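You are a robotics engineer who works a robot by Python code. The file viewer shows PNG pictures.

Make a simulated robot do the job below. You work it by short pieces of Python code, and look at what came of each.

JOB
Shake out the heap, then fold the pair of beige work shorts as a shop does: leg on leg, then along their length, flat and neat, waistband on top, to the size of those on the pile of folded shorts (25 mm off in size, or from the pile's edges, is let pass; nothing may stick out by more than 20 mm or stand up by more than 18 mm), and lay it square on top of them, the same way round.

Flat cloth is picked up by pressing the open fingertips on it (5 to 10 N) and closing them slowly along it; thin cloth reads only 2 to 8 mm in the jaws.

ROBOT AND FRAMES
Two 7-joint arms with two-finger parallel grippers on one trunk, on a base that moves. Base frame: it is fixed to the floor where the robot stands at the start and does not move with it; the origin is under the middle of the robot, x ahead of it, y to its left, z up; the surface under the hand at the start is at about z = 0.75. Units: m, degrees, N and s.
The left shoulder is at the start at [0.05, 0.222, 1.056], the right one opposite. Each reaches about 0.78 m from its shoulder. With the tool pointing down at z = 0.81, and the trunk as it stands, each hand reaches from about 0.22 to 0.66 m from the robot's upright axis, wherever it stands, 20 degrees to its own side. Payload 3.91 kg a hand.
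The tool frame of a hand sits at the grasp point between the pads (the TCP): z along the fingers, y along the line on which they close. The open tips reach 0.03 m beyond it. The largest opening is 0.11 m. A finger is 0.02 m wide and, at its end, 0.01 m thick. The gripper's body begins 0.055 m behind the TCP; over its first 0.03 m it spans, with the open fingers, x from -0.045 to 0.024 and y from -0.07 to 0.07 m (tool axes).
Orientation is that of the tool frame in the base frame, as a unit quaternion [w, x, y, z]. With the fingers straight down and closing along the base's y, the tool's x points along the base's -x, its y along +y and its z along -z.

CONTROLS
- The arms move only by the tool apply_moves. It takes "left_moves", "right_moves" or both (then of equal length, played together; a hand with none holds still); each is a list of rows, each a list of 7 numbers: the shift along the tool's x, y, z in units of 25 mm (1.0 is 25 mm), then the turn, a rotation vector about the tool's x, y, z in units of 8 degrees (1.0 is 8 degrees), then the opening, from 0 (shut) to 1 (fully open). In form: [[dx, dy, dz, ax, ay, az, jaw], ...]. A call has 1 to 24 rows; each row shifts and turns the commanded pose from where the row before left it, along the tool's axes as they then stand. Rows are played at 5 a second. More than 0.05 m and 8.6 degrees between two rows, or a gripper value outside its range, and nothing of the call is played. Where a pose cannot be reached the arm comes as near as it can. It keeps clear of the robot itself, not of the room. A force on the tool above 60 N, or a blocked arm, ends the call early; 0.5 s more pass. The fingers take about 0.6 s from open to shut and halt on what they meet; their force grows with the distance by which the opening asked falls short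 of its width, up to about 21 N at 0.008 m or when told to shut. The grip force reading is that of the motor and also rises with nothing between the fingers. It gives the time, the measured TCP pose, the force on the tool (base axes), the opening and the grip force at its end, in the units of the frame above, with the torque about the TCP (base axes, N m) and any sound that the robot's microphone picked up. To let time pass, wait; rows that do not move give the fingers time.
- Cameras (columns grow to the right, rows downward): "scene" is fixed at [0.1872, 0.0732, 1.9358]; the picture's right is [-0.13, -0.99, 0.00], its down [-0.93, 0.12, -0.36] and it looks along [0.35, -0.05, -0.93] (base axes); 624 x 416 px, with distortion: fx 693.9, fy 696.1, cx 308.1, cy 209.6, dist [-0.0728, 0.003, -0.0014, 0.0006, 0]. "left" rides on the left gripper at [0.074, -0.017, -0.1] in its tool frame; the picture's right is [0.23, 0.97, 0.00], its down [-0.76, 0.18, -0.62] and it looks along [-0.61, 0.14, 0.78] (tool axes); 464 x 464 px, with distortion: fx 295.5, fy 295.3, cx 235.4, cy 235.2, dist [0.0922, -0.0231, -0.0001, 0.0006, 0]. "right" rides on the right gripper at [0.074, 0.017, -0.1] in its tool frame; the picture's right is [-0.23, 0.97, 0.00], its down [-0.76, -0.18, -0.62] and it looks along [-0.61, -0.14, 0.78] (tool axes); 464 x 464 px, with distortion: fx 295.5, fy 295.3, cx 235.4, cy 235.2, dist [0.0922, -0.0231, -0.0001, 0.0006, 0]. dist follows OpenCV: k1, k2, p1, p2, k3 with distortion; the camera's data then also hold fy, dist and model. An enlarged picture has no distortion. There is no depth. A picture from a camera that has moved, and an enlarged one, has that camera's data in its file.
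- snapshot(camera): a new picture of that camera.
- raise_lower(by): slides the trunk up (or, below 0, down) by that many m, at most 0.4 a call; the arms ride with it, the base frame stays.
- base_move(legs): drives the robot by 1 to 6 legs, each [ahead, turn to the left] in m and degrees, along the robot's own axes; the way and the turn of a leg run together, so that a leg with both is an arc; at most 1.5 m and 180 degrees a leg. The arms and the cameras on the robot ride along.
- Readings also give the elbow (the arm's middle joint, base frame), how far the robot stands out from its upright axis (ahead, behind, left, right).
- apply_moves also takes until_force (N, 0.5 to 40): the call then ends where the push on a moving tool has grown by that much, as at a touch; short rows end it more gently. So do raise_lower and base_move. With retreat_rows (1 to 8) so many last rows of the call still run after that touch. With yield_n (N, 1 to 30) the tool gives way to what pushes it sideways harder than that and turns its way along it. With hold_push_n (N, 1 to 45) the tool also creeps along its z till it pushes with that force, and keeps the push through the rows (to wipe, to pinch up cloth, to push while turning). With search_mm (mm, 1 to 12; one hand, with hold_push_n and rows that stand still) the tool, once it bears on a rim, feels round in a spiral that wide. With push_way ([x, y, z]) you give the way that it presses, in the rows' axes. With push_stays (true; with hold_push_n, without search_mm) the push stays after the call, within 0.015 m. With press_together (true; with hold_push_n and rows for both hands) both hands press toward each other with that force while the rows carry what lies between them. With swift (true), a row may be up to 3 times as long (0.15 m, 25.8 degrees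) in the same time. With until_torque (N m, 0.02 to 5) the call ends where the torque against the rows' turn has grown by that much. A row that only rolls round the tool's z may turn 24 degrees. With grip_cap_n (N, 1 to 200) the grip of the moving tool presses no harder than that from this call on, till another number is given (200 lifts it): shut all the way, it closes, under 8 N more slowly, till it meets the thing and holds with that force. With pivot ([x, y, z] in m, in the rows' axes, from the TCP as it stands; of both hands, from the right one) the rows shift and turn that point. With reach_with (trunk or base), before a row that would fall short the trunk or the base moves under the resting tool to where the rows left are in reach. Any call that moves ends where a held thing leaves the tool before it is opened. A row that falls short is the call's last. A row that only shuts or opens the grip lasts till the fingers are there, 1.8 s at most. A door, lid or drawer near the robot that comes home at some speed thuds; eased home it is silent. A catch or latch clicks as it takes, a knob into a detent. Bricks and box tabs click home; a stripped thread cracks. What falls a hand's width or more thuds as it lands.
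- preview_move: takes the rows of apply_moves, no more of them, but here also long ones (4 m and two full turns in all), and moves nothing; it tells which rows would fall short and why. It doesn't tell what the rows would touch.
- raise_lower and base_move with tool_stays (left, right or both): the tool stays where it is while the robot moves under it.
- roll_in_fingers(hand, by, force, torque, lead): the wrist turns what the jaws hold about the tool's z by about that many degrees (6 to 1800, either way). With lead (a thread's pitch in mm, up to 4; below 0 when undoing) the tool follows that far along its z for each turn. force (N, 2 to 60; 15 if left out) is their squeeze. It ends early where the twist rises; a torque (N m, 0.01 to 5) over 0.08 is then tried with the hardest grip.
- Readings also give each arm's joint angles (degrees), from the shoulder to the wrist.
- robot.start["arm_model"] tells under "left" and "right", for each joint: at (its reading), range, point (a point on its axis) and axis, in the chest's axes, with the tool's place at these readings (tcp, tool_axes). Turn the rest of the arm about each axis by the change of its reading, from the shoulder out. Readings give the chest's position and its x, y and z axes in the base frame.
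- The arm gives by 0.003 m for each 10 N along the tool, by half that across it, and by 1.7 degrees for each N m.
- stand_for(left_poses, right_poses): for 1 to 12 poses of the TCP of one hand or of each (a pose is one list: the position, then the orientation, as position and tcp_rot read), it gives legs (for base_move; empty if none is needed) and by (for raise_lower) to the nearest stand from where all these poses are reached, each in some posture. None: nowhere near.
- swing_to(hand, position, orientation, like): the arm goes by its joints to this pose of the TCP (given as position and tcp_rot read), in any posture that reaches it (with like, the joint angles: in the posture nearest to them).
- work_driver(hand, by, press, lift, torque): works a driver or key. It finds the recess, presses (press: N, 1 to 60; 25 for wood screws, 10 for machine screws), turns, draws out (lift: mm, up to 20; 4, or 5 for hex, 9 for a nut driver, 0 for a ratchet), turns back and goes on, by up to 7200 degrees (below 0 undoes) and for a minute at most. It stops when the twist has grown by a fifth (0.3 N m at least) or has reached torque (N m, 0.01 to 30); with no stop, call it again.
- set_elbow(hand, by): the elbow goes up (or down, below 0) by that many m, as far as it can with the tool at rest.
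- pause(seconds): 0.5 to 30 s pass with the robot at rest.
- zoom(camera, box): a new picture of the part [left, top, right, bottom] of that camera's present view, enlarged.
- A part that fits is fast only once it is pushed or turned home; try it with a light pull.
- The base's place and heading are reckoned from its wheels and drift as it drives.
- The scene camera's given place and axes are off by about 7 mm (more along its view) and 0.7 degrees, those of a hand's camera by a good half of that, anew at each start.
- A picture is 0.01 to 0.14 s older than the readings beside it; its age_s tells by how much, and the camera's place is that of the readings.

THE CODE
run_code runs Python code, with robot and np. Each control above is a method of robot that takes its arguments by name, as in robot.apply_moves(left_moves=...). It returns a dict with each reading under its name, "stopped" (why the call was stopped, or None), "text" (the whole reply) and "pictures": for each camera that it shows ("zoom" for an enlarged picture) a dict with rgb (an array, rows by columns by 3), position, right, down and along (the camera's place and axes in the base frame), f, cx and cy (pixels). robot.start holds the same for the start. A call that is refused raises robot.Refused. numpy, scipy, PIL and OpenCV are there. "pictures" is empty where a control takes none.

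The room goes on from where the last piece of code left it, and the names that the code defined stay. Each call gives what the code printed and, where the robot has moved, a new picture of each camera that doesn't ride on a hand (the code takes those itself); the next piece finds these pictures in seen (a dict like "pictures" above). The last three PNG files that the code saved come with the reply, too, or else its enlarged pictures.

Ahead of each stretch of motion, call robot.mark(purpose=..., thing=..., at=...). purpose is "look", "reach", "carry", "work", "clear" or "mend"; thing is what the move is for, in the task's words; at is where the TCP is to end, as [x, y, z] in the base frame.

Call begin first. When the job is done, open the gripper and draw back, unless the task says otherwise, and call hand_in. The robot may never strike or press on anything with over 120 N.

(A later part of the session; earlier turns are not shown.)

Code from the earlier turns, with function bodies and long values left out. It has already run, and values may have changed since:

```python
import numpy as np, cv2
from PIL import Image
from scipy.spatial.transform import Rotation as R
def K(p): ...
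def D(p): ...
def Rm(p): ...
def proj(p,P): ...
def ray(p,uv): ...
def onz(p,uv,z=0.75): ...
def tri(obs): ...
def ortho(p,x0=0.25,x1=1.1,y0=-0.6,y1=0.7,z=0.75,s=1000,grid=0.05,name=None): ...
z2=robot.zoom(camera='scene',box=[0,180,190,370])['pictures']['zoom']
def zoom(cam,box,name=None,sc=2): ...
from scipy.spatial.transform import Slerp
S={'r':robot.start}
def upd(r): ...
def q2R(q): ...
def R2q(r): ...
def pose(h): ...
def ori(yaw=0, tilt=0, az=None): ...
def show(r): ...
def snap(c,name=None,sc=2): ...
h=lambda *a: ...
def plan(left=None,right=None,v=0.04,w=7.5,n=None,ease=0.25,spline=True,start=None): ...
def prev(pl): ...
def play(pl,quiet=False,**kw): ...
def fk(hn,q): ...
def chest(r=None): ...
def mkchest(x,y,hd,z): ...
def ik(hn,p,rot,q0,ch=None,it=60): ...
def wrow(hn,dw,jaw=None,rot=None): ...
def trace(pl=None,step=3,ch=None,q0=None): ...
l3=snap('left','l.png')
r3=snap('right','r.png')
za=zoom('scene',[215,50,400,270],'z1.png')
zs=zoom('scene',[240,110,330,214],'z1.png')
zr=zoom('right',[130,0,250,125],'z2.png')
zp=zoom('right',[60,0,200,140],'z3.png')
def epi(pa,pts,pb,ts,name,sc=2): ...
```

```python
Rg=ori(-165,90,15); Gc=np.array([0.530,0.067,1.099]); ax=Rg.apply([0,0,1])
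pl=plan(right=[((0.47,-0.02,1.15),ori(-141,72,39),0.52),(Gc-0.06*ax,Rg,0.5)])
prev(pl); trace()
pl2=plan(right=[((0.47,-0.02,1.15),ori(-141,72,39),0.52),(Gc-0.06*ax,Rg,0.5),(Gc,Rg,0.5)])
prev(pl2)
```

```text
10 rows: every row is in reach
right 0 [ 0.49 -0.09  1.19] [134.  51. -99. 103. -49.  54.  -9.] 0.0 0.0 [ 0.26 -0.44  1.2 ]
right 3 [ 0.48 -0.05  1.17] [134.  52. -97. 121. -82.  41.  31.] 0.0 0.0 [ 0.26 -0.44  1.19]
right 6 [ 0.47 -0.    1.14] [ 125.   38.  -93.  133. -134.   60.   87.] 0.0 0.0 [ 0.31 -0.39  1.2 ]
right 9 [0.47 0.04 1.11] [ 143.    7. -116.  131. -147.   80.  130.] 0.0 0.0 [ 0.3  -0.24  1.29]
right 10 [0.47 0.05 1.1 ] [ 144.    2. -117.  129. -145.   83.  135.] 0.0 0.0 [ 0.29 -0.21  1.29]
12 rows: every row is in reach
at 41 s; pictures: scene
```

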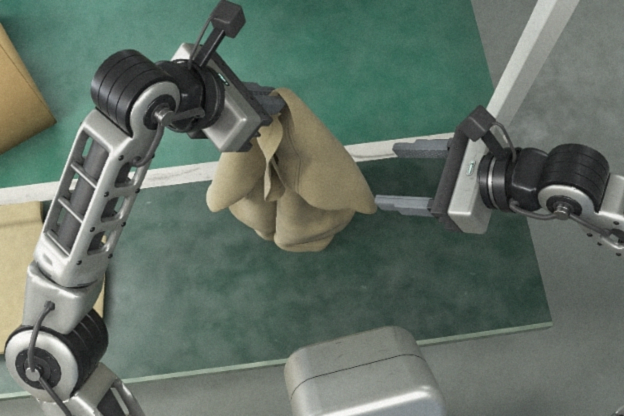

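```python
pL,rL=pose('left'); tip=pL+rL.apply([0,0,0.03])
rL2=ori(150,40,-52); tip2=tip+[0.0,-0.02,0]
Cn=tip2+R.from_euler('z',30,degrees=True).apply(Gc-tip)
Rg=ori(-135,88,45); ax=Rg.apply([0,0,1]); print(Cn)
pl=plan(left=[(tip2-rL2.apply([0,0,0.03]),rL2,0)],right=[(Cn-0.085*ax,Rg,0.5)],w=5)
prev(pl); trace()
robot.mark(purpose='reach',thing='waist corner of the hanging shorts',at=list(Cn))
r=play(pl)
r=upd(robot.pause(seconds=0.8))
r3=snap('right','r.png'); za=zoom('scene',[235,70,400,260],'z1.png')
```

```text
[0.531166   0.01522598 1.099     ]
9 rows: every row is in reach
left 0 [0.58 0.07 1.26] [126.  22. -80.  55. -61.  89. -14.] 0.0 0.0 [0.34 0.31 1.23]
left 3 [0.58 0.06 1.26] [129.  22. -86.  56. -58.  85.  -5.] 0.0 0.0 [0.33 0.31 1.24]
left 6 [0.58 0.05 1.26] [130.  21. -88.  58. -58.  83.   8.] 0.0 0.0 [0.33 0.31 1.24]
left 9 [0.58 0.05 1.26] [131.  20. -89.  59. -59.  82.  18.] 0.0 0.0 [0.33 0.31 1.24]
right 0 [ 0.49 -0.09  1.19] [134.  51. -99. 103. -49.  54.  -9.] 0.0 0.0 [ 0.26 -0.44  1.2 ]
right 3 [ 0.49 -0.08  1.16] [128.  57. -95. 117. -68.  39.   8.] 0.0 0.0 [ 0.25 -0.46  1.16]
right 6 [ 0.48 -0.06  1.13] [ 118.   60.  -94.  132. -119.   29.   53.] 0.0 0.0 [ 0.26 -0.47  1.13]
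right 9 [ 0.47 -0.04  1.1 ] [  56.   42.  -40.  140. -143.   55.   44.] 0.0 0.0 [ 0.31 -0.41  0.94]
t 43.5 stopped None base [0.0603, -0.0017, 0.1] chest z 1.0561
  left [0.5783 0.0493 1.2602] z [ 0.4  -0.51 -0.76] y [-0.55 -0.8   0.24] F [1.5, -1.3, -4.1] w 0.0049 gf 21.1 q [127.1, 20.1, -80.4, 58.6, -65.8, 85.6, 19.4] el [0.338, 0.306, 1.231]
  right [ 0.4712 -0.0444  1.1022] z [ 0.71  0.71 -0.03] y [ 0.71 -0.71  0.  ] F [1.1, 1.1, -0.1] w 0.057 gf 0.1 q [107.2, 57.3, -94.3, 140.4, -163.7, 37.6, 88.3] el [0.281, -0.462, 1.107]
["left joints allow a turn about the tool's z of: [190.0, -160.0]", "right joints allow a turn about the tool's z of: [180.0, -260.0]"]
at 46 s; pictures: scene, r.png, z1.png
```

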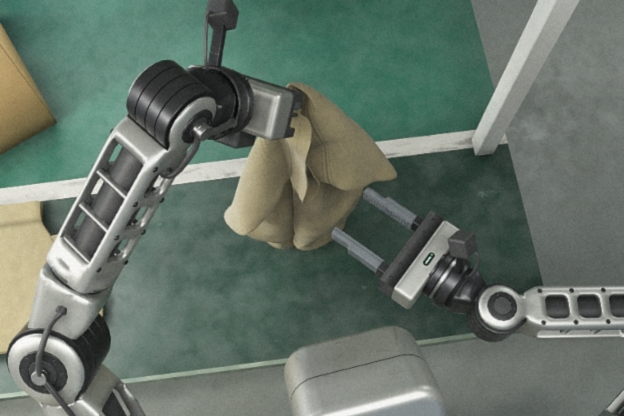

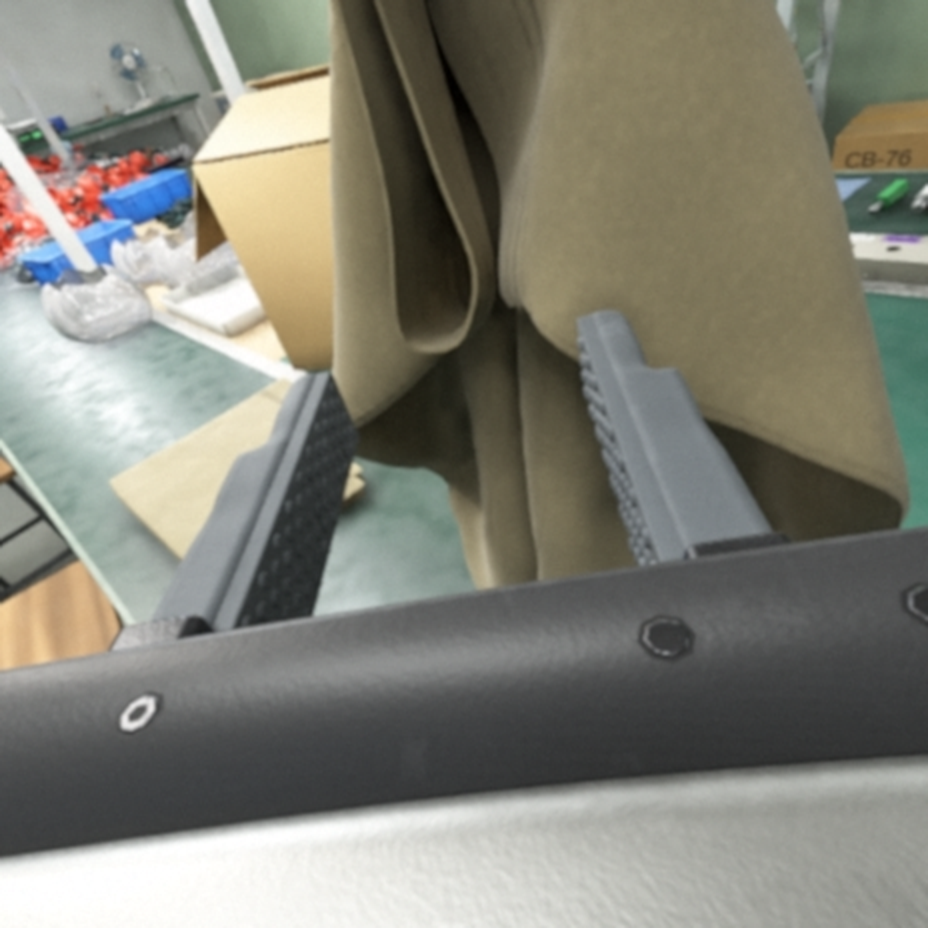

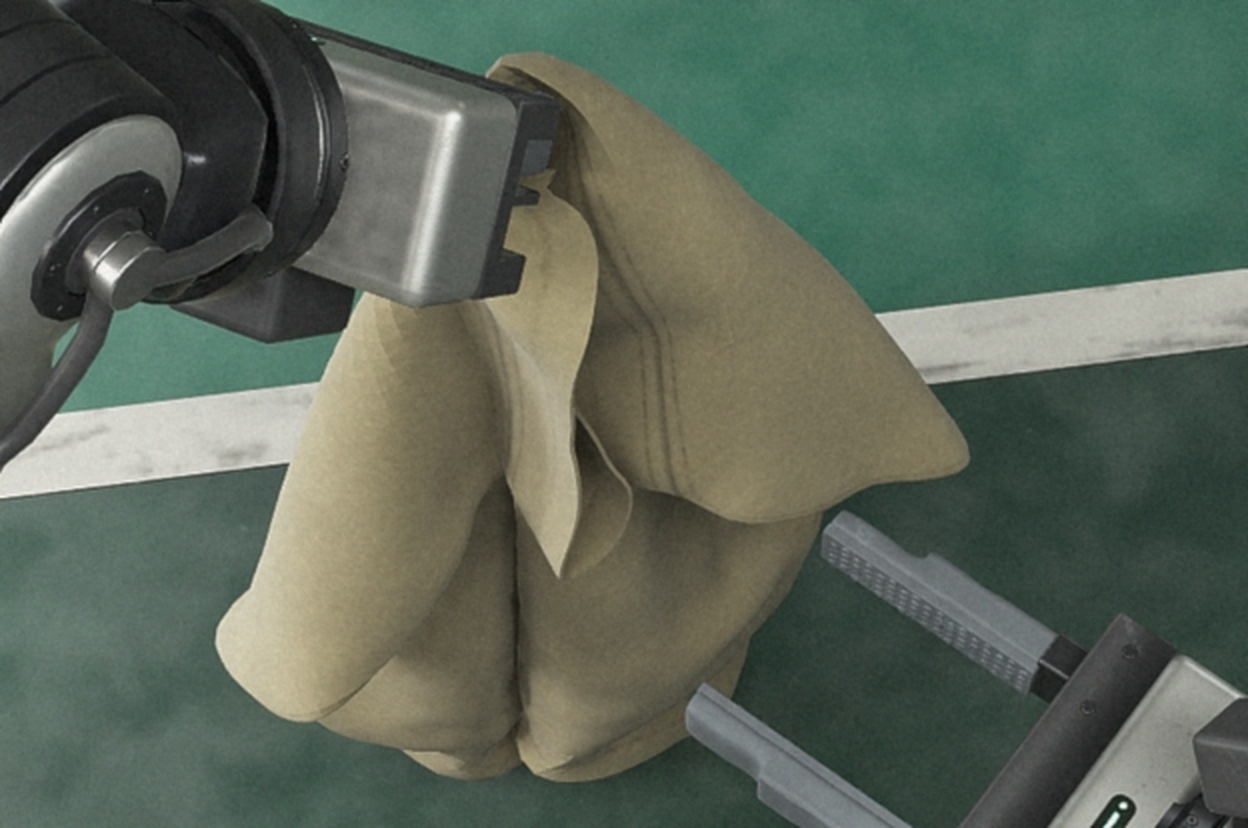

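```python
zr=zoom('right',[165,80,285,200],'z2.png')
print(tri([(za,h(560,577)),(r3,h(408,343))]))
print(tri([(za,h(598,560)),(r3,h(440,351))]))
print(tri([(za,h(632,495)),(r3,h(476,275))]))
print('seam end',tri([(za,h(672,492)),(r3,h(512,303))]))
epi(za,[(560,577),(598,560),(632,495),(580,500),(672,492),(580,415)],r3,np.arange(0.80,0.98,0.015),'z1.png')
```

```text
(array([0.51776255, 0.0362564 , 1.08609317]), [array([-0.6,  3. ]), array([ 1.9, -1.7])])
(array([0.52212758, 0.02427564, 1.08369867]), [array([-1. ,  3.8]), array([ 2.6, -2.3])])
(array([0.53391342, 0.0123719 , 1.10603816]), [array([-0.7,  1.8]), array([ 1.4, -1.1])])
seam end (array([5.36004482e-01, 9.73481276e-05, 1.09807701e+00]), [array([-1.1,  2.7]), array([ 2.3, -1.8])])
at 46 s; pictures: z2.png, z1.png
```

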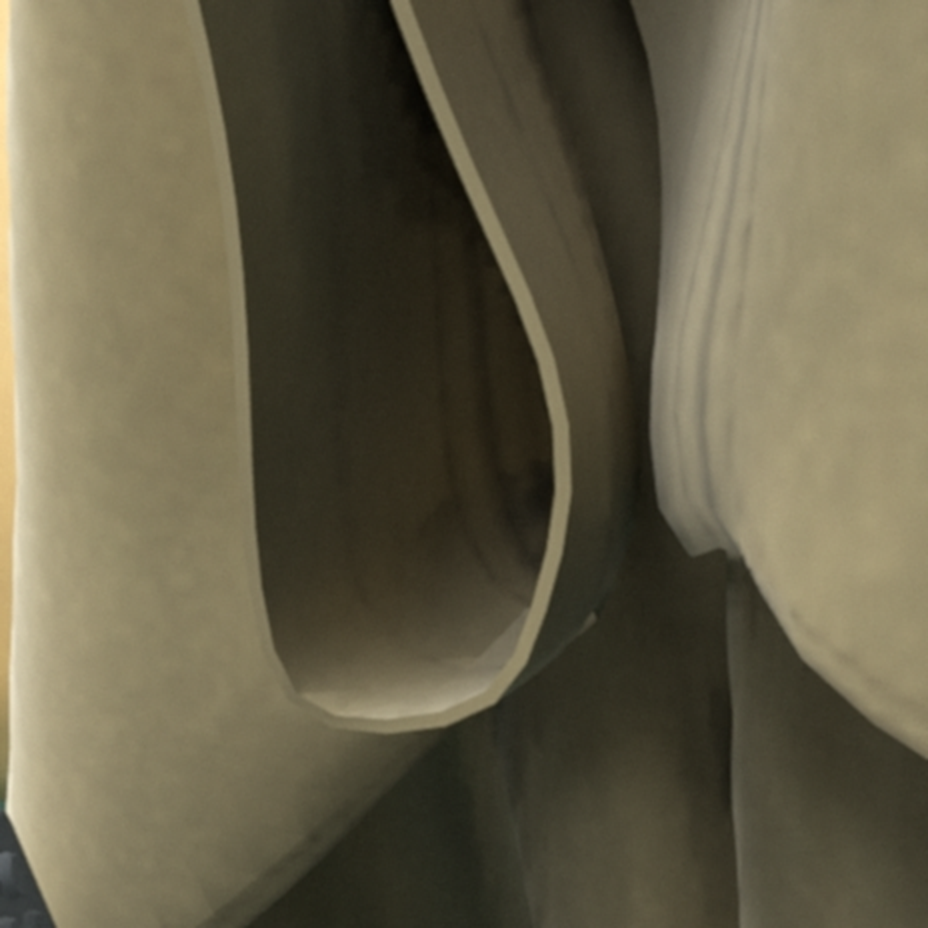

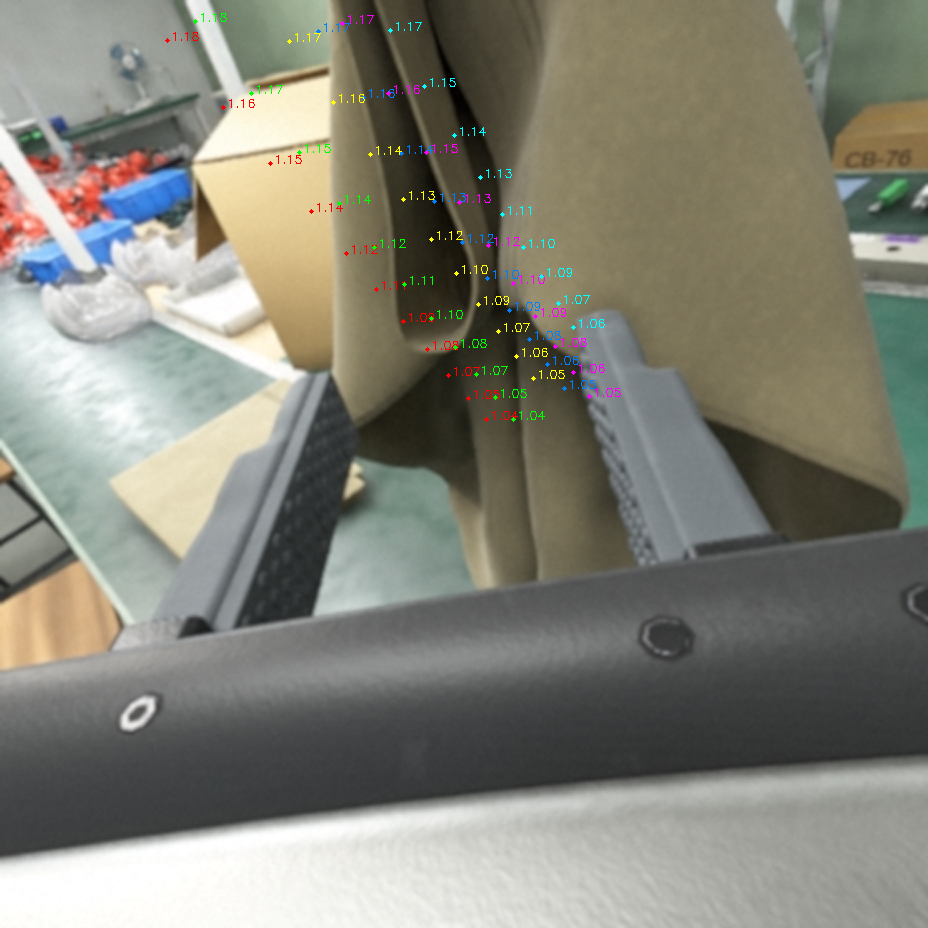

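```python
def sa(s,a,z): return np.array([(a+s)*0.7071,(a-s)*0.7071,z])
Rg=ori(-135,90,45)
pl=plan(right=[(sa(0.352,0.348,1.083),Rg,0.36),(sa(0.352,0.378,1.085),Rg,0.36),(sa(0.352,0.392,1.096),Rg,0.36)],v=0.018)
prev(pl)
robot.mark(purpose='reach',thing='waist corner of the hanging shorts',at=list(sa(0.352,0.392,1.096)))
r=play(pl)
r3=snap('right','r.png'); za=zoom('scene',[255,130,380,240],'z1.png')
```

```text
7 rows: every row is in reach
t 47.5 stopped None base [0.0603, -0.0017, 0.1] chest z 1.0569
  left [0.5781 0.0488 1.2601] z [ 0.4  -0.51 -0.77] y [-0.56 -0.8   0.24] F [2.6, -1.2, -4.9] w 0.0049 gf 21.1 q [127.0, 20.2, -80.4, 58.8, -65.8, 85.6, 19.4] el [0.338, 0.306, 1.232]
  right [0.5254 0.028  1.0961] z [ 0.71  0.71 -0.  ] y [ 0.71 -0.71 -0.  ] F [0.1, 0.9, -2.3] w 0.04 gf 0.0 q [77.6, 35.5, -68.2, 125.0, -161.5, 45.3, 64.9] el [0.359, -0.38, 1.01]
["right joints allow a turn about the tool's z of: [180.0, -240.0]"]
at 49 s; pictures: scene, r.png, z1.png
```

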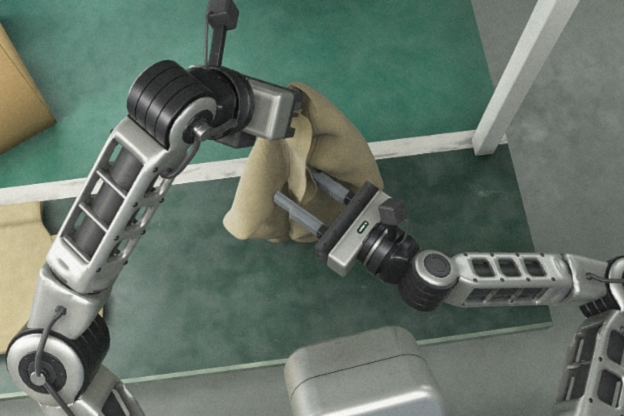

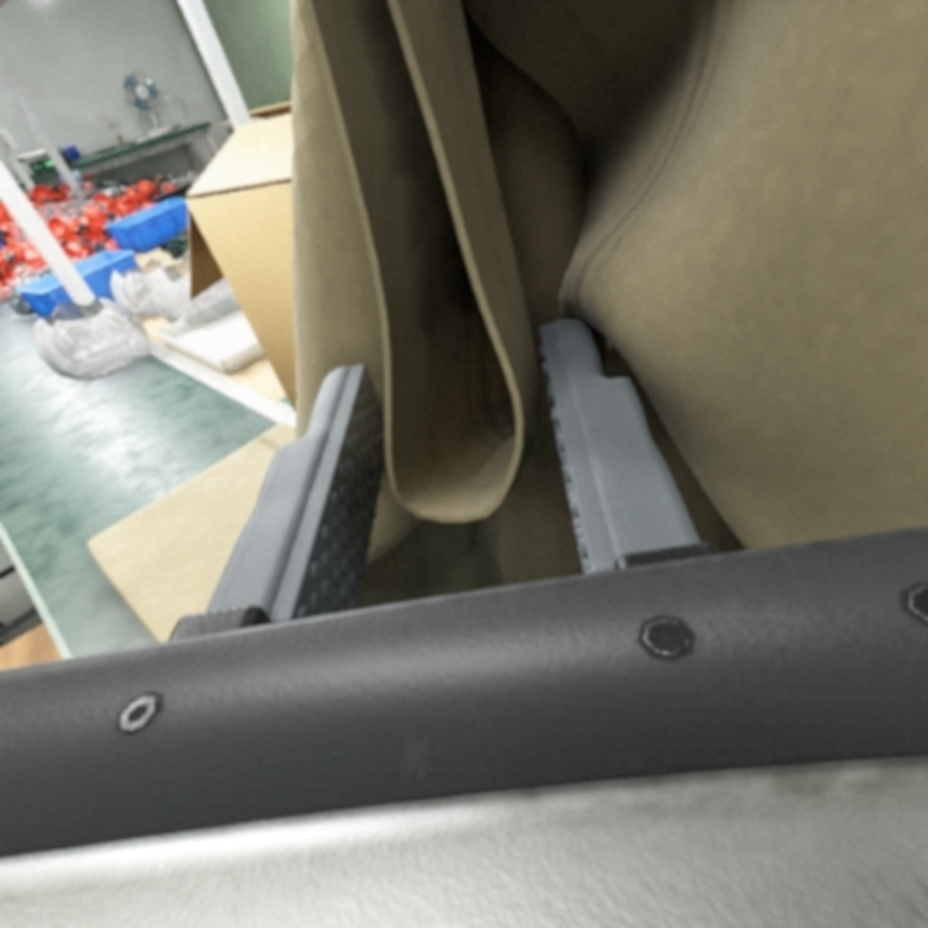

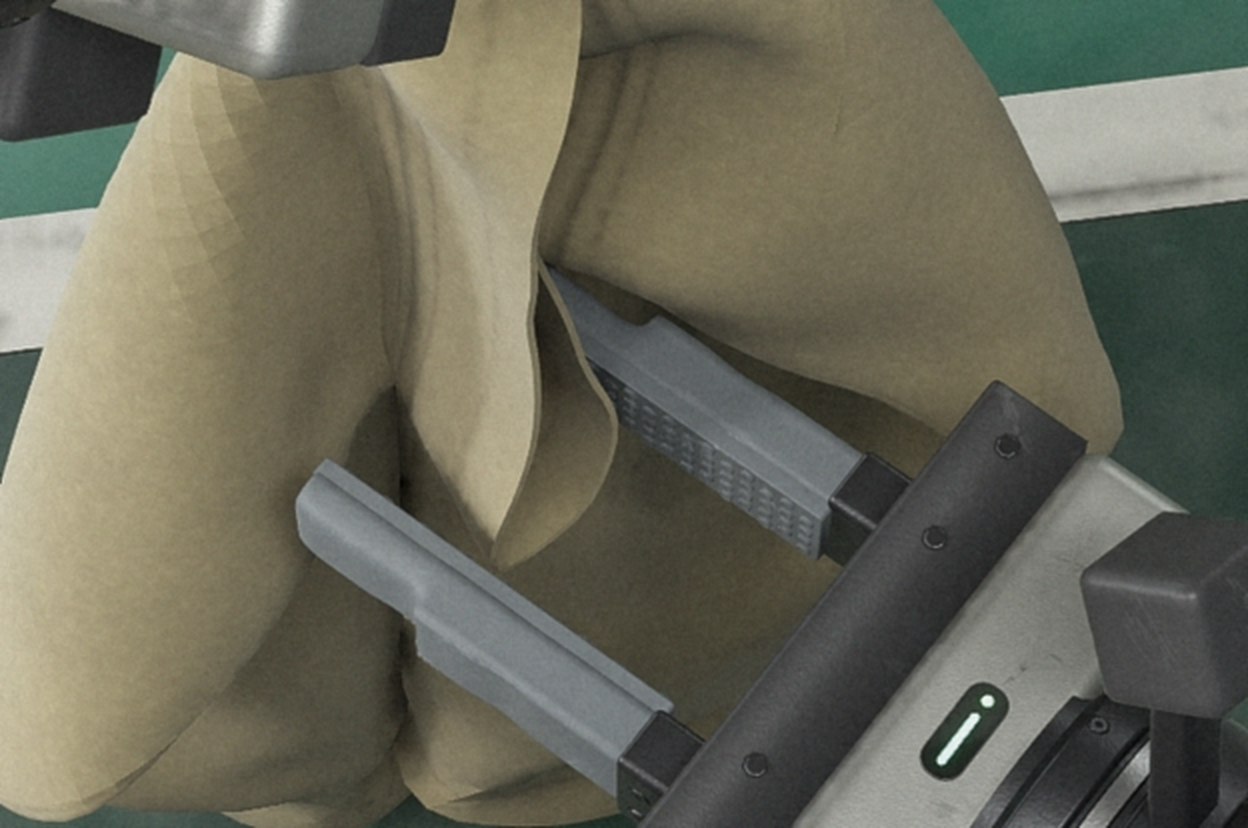

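```python
robot.mark(purpose='reach',thing='waist corner of the hanging shorts',at=list(pose('right')[0]))
r=play({'right_moves':[[0,0,-0.05,0,0,0,0.22],[0,0,-0.05,0,0,0,0.1],[0,0,0,0,0,0,0],[0,0,0,0,0,0,0]]})
r3=snap('right','r.png'); za=zoom('scene',[255,130,380,240],'z1.png')
```

```text
t 54.8 stopped None base [0.0603, -0.0017, 0.1] chest z 1.0569
  left [0.5781 0.0488 1.26  ] z [ 0.4  -0.51 -0.77] y [-0.55 -0.8   0.24] F [2.3, -1.1, -5.1] w 0.0049 gf 21.2 q [127.0, 20.2, -80.4, 58.8, -65.8, 85.6, 19.4] el [0.338, 0.306, 1.232]
  right [0.5239 0.0263 1.0956] z [ 0.71  0.71 -0.  ] y [ 0.71 -0.71 -0.  ] F [0.8, 0.3, -1.6] w 0.0041 gf 7.8 q [77.4, 35.9, -68.1, 125.5, -161.5, 45.4, 64.9] el [0.358, -0.382, 1.009]
["right joints allow a turn about the tool's z of: [180.0, -240.0]"]
at 55 s; pictures: scene, r.png, z1.png
```

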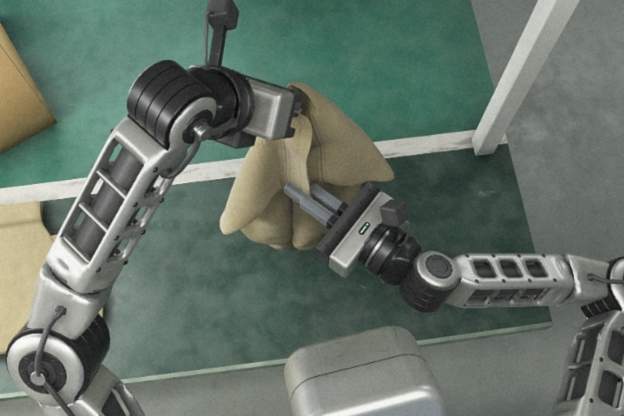

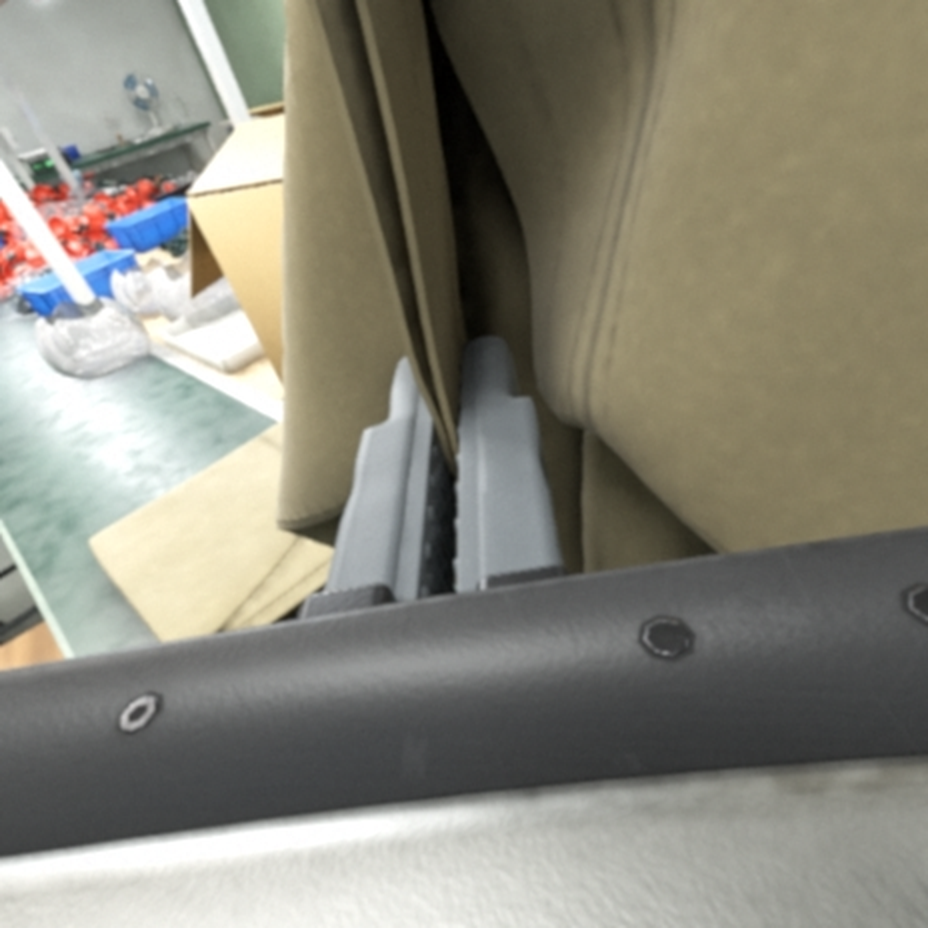

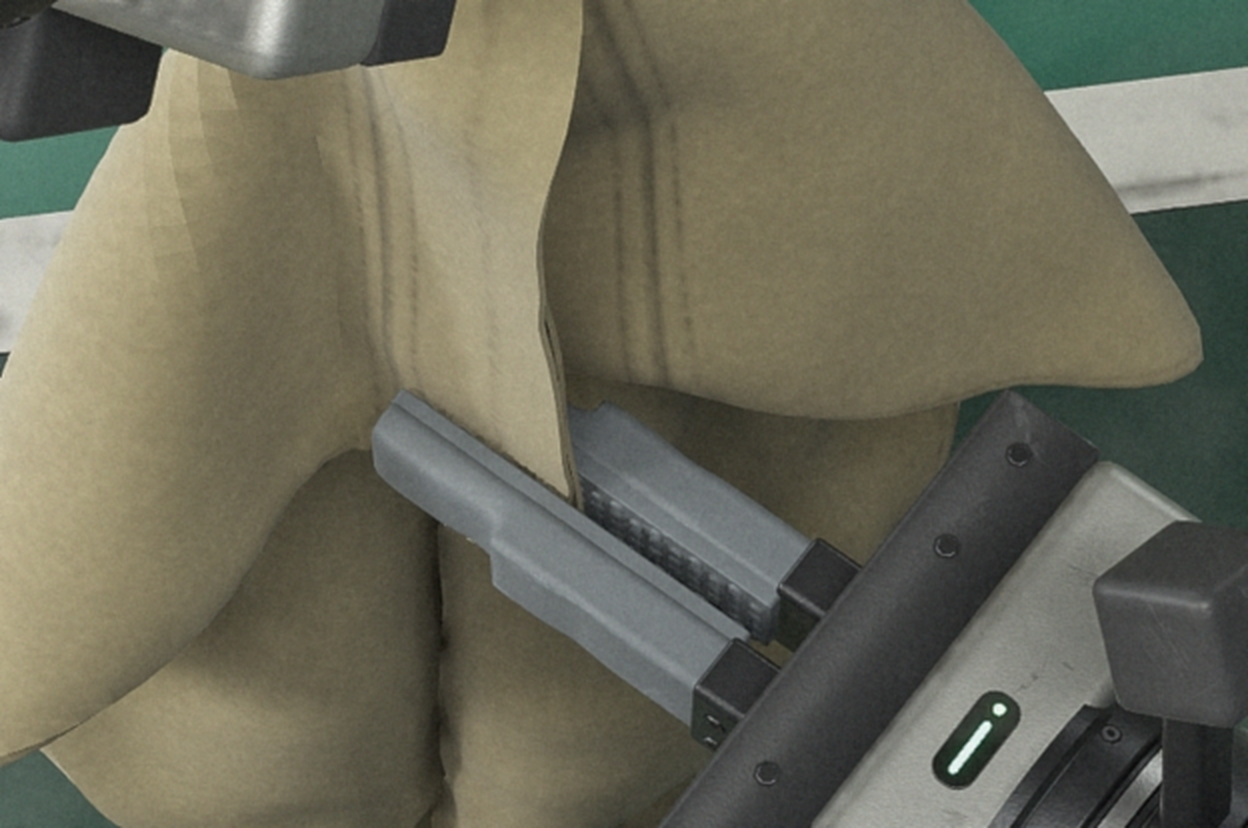

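```python
R0=pose('right')[1]; R1=ori(-55,62,35)
sl=Slerp([0,1],R.concatenate([R0,R1]))
pl=plan(left=[((0.595,0.115,1.19),ori(145,48,-56),0),((0.59,0.135,1.185),ori(141,52,-57),0.45),((0.54,0.22,1.16),ori(128,68,-62),0.5),((0.49,0.24,1.07),ori(115,85,-65),0.5)],
        right=[((0.52,0.0,1.165),sl(0.25),0),((0.525,-0.015,1.205),sl(0.42),0),((0.54,-0.05,1.31),sl(0.75),0),((0.55,-0.07,1.385),R1,0)],v=0.035,w=7)
prev(pl); trace()
```

```text
16 rows: every row is in reach
left 0 [0.58 0.05 1.26] [128.  20. -82.  59. -64.  85.  19.] 0.0 0.0 [0.34 0.31 1.23]
left 3 [0.59 0.09 1.21] [121.  32. -82.  72. -65.  77.  16.] 0.0 0.0 [0.33 0.36 1.19]
left 6 [0.59 0.13 1.19] [115.  42. -79.  80. -64.  71.   8.] 0.0 0.0 [0.32 0.41 1.16]
left 9 [0.57 0.18 1.18] [108.  55. -73.  89. -59.  65.  -5.] 0.0 0.0 [0.29 0.46 1.12]
left 12 [0.53 0.23 1.15] [ 95.  72. -66. 101. -46.  55. -26.] 0.0 0.0 [0.22 0.5  1.07]
left 15 [0.5  0.24 1.09] [ 75.  86. -64. 112. -21.  42. -64.] 0.0 0.0 [0.15 0.52 1.05]
left 16 [0.49 0.24 1.07] [ 72.  87. -65. 113. -13.  41. -74.] 0.0 0.0 [0.14 0.52 1.05]
right 0 [0.52 0.03 1.1 ] [  49.   16.  -37.  126. -153.   59.   26.] 0.0 0.0 [ 0.34 -0.29  0.88]
right 3 [0.52 0.01 1.13] [  64.   25.  -41.  124. -141.   61.   23.] 0.0 0.0 [ 0.37 -0.34  0.95]
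right 6 [ 0.52 -0.01  1.19] [  84.   32.  -46.  117. -121.   63.    6.] 0.0 0.0 [ 0.37 -0.37  1.04]
right 9 [ 0.53 -0.03  1.25] [ 101.   32.  -50.  103. -104.   69.  -19.] 0.0 0.0 [ 0.36 -0.37  1.12]
right 12 [ 0.54 -0.05  1.32] [117.  28. -55.  84. -94.  77. -46.] 0.0 0.0 [ 0.35 -0.35  1.19]
right 15 [ 0.55 -0.07  1.38] [128.  23. -62.  68. -89.  82. -67.] 0.0 0.0 [ 0.32 -0.32  1.24]
right 16 [ 0.55 -0.07  1.38] [131.  22. -64.  64. -88.  82. -72.] 0.0 0.0 [ 0.32 -0.32  1.25]
at 55 s; pictures: scene
```

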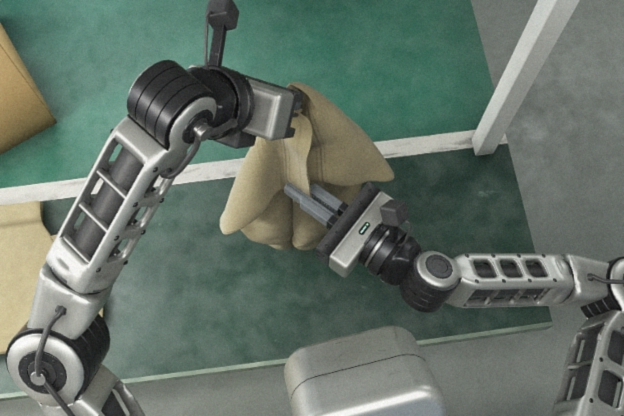

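```python
pl=plan(left=[((0.595,0.115,1.19),ori(145,48,-56),0.05),((0.59,0.135,1.185),ori(141,52,-57),0.5),((0.545,0.195,1.16),ori(128,66,-62),0.5),((0.50,0.19,1.09),ori(115,80,-65),0.5)],
        right=[((0.52,0.0,1.165),sl(0.25),0),((0.525,-0.015,1.205),sl(0.42),0),((0.54,-0.05,1.31),sl(0.75),0),((0.55,-0.07,1.385),R1,0)],v=0.03,w=6)
robot.mark(purpose='work',thing='shake out the shorts: hang them from one waist corner',at=[0.55,-0.07,1.385])
r=play(pl)
r=upd(robot.pause(seconds=1.2))
l4=snap('left','l.png'); r4=snap('right','r.png'); za=zoom('scene',[250,20,500,280],'z1.png')
```

```text
t 59.1 stopped None base [0.0603, -0.0017, 0.1] chest z 1.0563
  left [0.5006 0.1896 1.0893] z [ 0.42 -0.89 -0.17] y [-0.91 -0.43 -0.  ] F [1.9, -1.2, 1.6] w 0.0545 gf 0.1 q [75.6, 78.7, -60.8, 115.8, -35.9, 37.0, -48.8] el [0.187, 0.511, 1.047]
  right [ 0.5485 -0.0704  1.3846] z [ 0.73  0.5  -0.47] y [0.38 0.26 0.88] F [0.1, -1.2, -3.8] w 0.0038 gf 7.5 q [136.5, 24.5, -75.0, 64.7, -79.4, 76.4, -71.5] el [0.299, -0.329, 1.262]
["left joints allow a turn about the tool's z of: [150.0, -230.0]", "right joints allow a turn about the tool's z of: [250.0, -100.0]"]
at 63 s; pictures: scene, l.png, r.png, z1.png
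```

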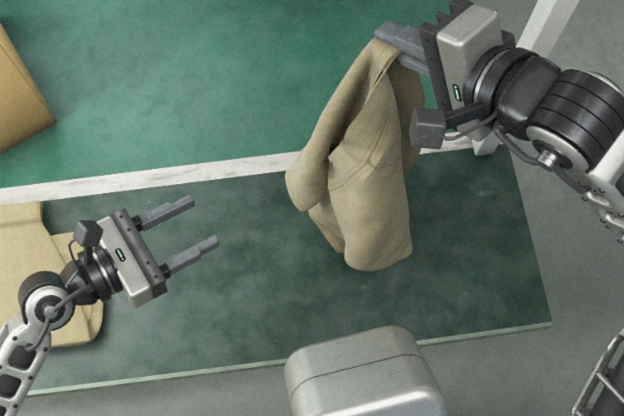

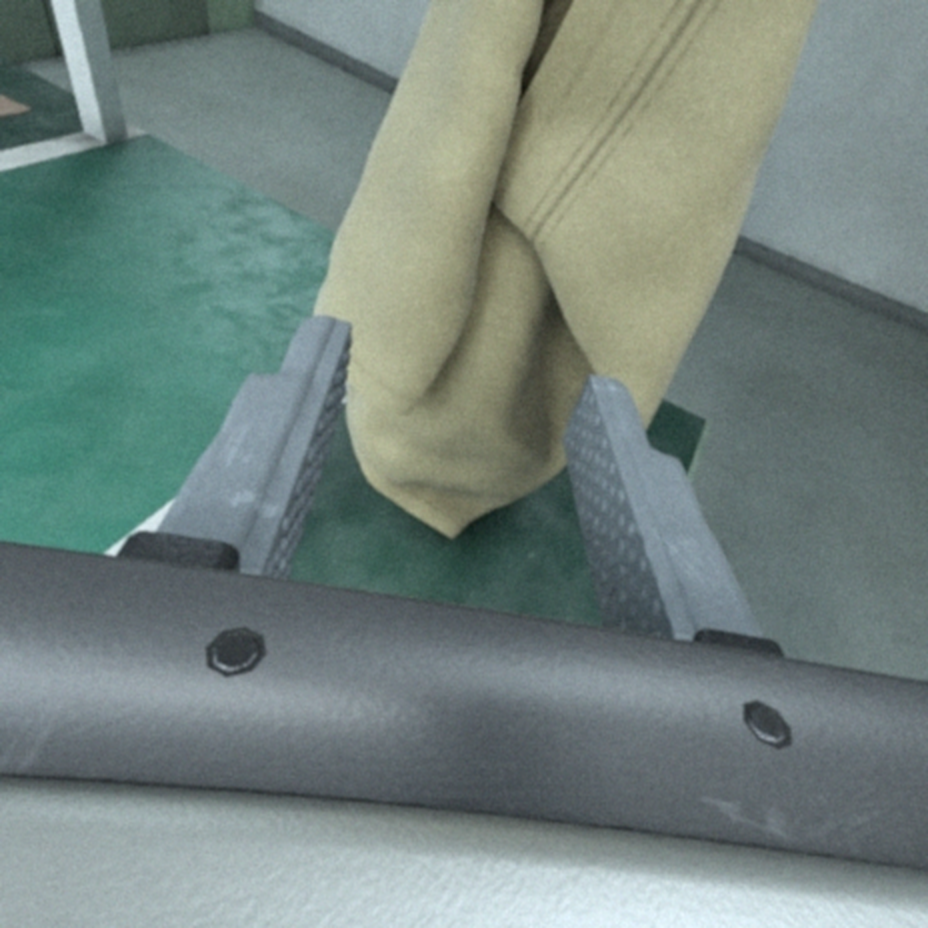

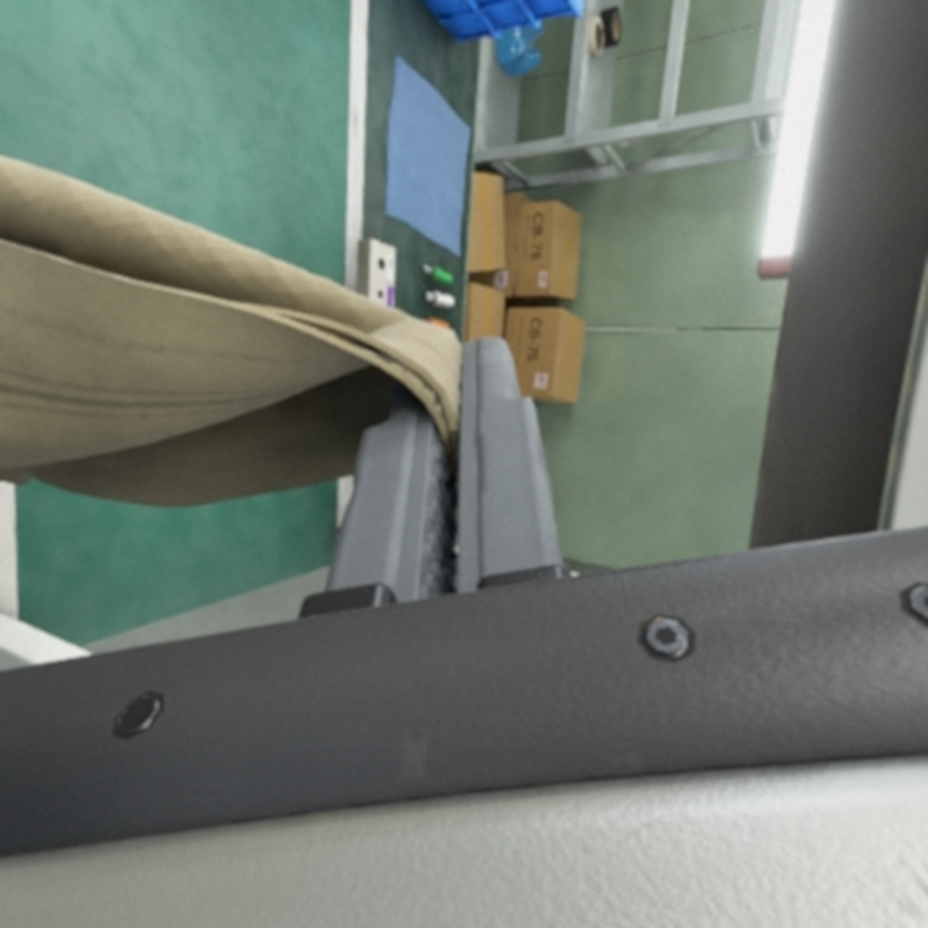

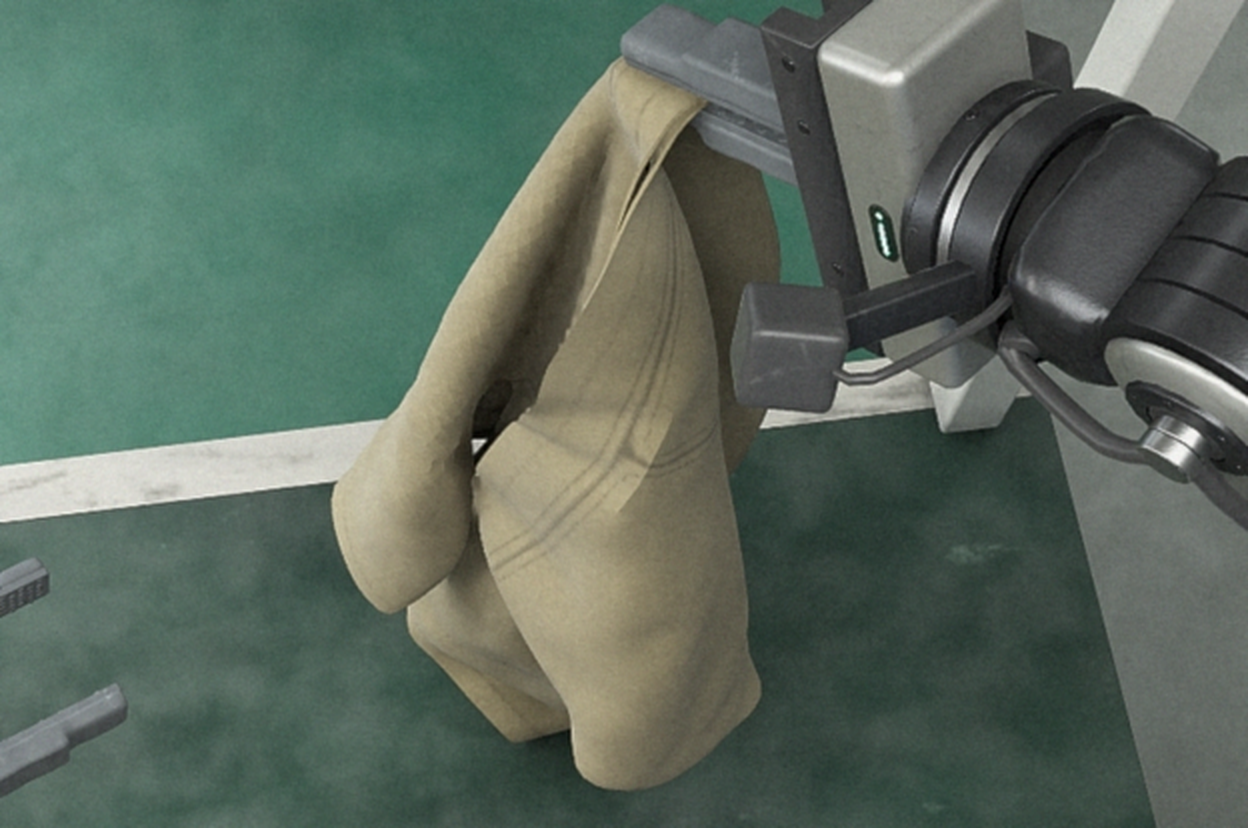

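```python
zl=zoom('left',[200,0,360,160],'z2.png')
zs=zoom('scene',[280,120,384,215],'z1.png')
print(r4['position'])
for uv in [(790,270),(752,545),(880,525),(925,270),(765,260),(790,50)]:
    d=ray(r4,h(*uv))[0]; print(uv,np.round(d,2),[np.round(r4['position']+d*(x-r4['position'][0])/d[0],2) for x in (0.72,1.0,1.35)])
```

```text
[ 0.4404 -0.0563  1.4471]
(790, 270) [ 0.98  0.19 -0.07] [array([ 0.72, -0.  ,  1.43]), array([1.  , 0.05, 1.41]), array([1.35, 0.12, 1.38])]
(752, 545) [ 0.98 -0.21 -0.07] [array([ 0.72, -0.12,  1.43]), array([ 1.  , -0.18,  1.41]), array([ 1.35, -0.25,  1.38])]
(880, 525) [ 0.99 -0.15  0.08] [array([ 0.72, -0.1 ,  1.47]), array([ 1.  , -0.14,  1.49]), array([ 1.35, -0.2 ,  1.52])]
(925, 270) [0.98 0.18 0.07] [array([ 0.72, -0.01,  1.47]), array([1.  , 0.05, 1.49]), array([1.35, 0.11, 1.52])]
(765, 260) [ 0.97  0.2  -0.1 ] [array([0.72, 0.  , 1.42]), array([1.  , 0.06, 1.39]), array([1.35, 0.13, 1.35])]
(790, 50) [ 0.9   0.43 -0.11] [array([0.72, 0.08, 1.41]), array([1.  , 0.21, 1.38]), array([1.35, 0.38, 1.34])]
at 68 s; pictures: z2.png, z1.png
```

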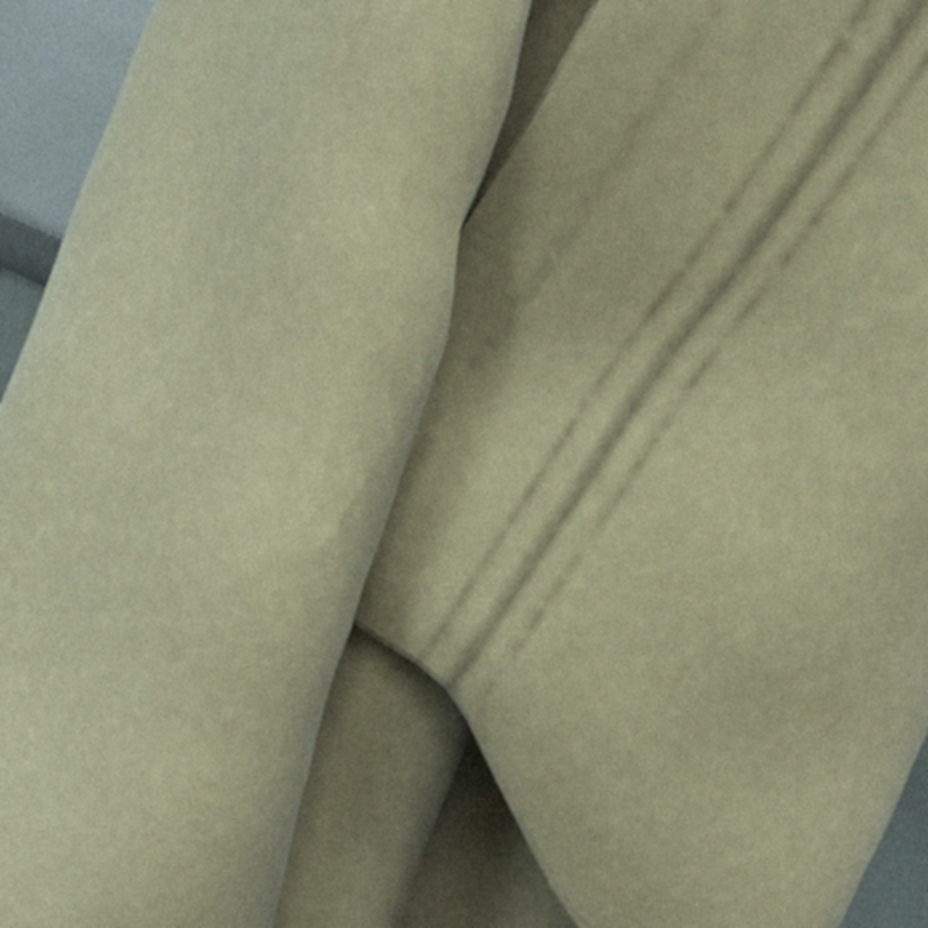

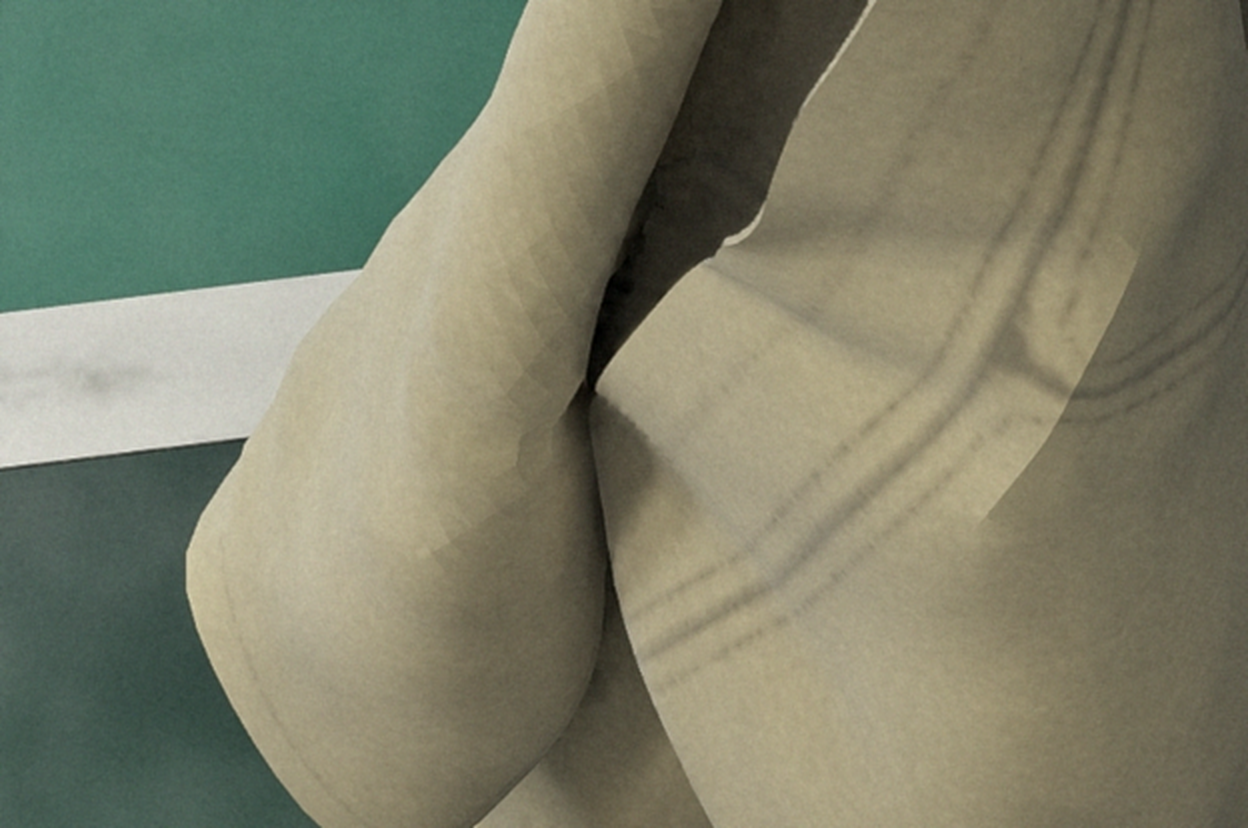

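```python
print('seam end',tri([(zs,h(643,660)),(zl,h(448,683))]))
print('band side',tri([(zs,h(615,585)),(zl,h(360,626))]))
print('kink',tri([(zs,h(597,392)),(zl,h(466,225))]))
print('seam mid',tri([(zs,h(780,585)),(zl,h(660,365))]))
epi(zs,[(597,392),(715,260),(610,570),(780,585),(975,365),(190,550),(590,690)],l4,np.arange(0.85,1.1,0.02),'z1.png')
print('lowest',tri([(za,h(517,741)),(l4,h(452,538))]))
# lamp cap: earlier left pose
pl_old=dict(l4); Ro=ori(50,55,-40); po=np.array([0.5572,0.0594,1.3296])
pL,rL=pose('left')
pl_old['position']=po+Ro.apply(rL.inv().apply(l4['position']-pL))
for k in('right','down','along'): pl_old[k]=Ro.apply(rL.inv().apply(l4[k]))
print('lamp cap',tri([(pl_old,h(57,523)),(r4,h(775,267))]))
```

```text
seam end (array([ 0.54193489, -0.01111176,  1.03972846]), [array([-0.1, -0.8]), array([0.4, 0.5])])
band side (array([ 0.5567923 , -0.00813643,  1.0427882 ]), [array([-1.7, -8.4]), array([5.8, 5.6])])
kink (array([ 0.56023132, -0.00434808,  1.10556296]), [array([-0.5, -2. ]), array([1.5, 1.6])])
seam mid (array([ 0.53074549, -0.02844455,  1.092229  ]), [array([-0.2, -1.6]), array([1. , 1.2])])
lowest (array([ 0.54658494, -0.03616293,  0.74571769]), [array([-0. ,  0.4]), array([-0.2, -0.2])])
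lamp cap (array([1.12867358, 0.08251536, 1.38947273]), [array([ 3.7, -2.9]), array([ 4. , -2.2])])
at 68 s; pictures: z1.png
```

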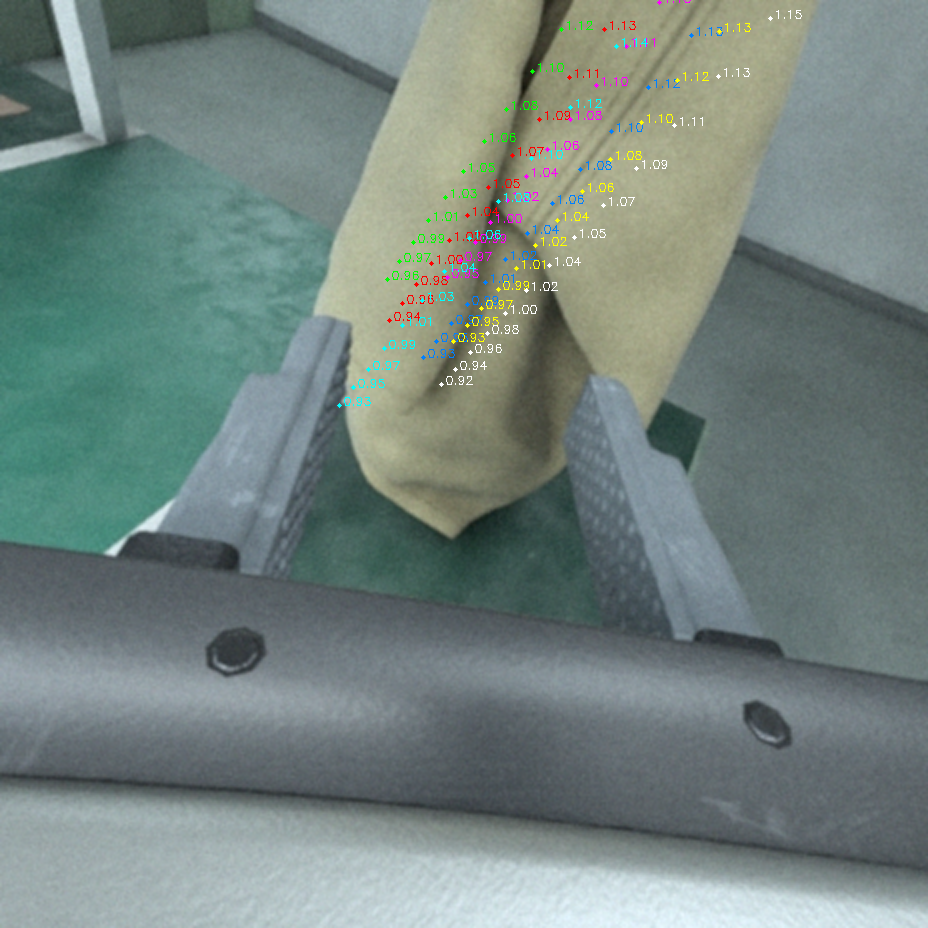

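```python
pl=plan(right=[((0.55,-0.07,1.40),ori(38,60,38),0)],w=6.5)
prev(pl); trace()
```

```text
17 rows: every row is in reach
right 0 [ 0.55 -0.07  1.38] [136.  24. -74.  65. -80.  77. -71.] 0.0 0.0 [ 0.3  -0.33  1.26]
right 3 [ 0.55 -0.07  1.39] [135.  24. -71.  64. -82.  78. -83.] 0.0 0.0 [ 0.31 -0.33  1.26]
right 6 [ 0.55 -0.07  1.39] [ 134.   23.  -70.   62.  -82.   79. -103.] 0.0 0.0 [ 0.31 -0.32  1.26]
right 9 [ 0.55 -0.07  1.39] [ 134.   22.  -68.   60.  -82.   80. -123.] 0.0 0.0 [ 0.31 -0.32  1.26]
right 12 [ 0.55 -0.07  1.4 ] [ 133.   21.  -65.   58.  -84.   83. -144.] 0.0 0.0 [ 0.31 -0.31  1.26]
right 15 [ 0.55 -0.07  1.4 ] [ 131.   18.  -59.   55.  -88.   86. -162.] 0.0 0.0 [ 0.32 -0.3   1.25]
right 17 [ 0.55 -0.07  1.4 ] [ 131.   18.  -58.   54.  -89.   87. -169.] 0.0 0.0 [ 0.32 -0.3   1.25]
at 68 s; pictures: scene
```

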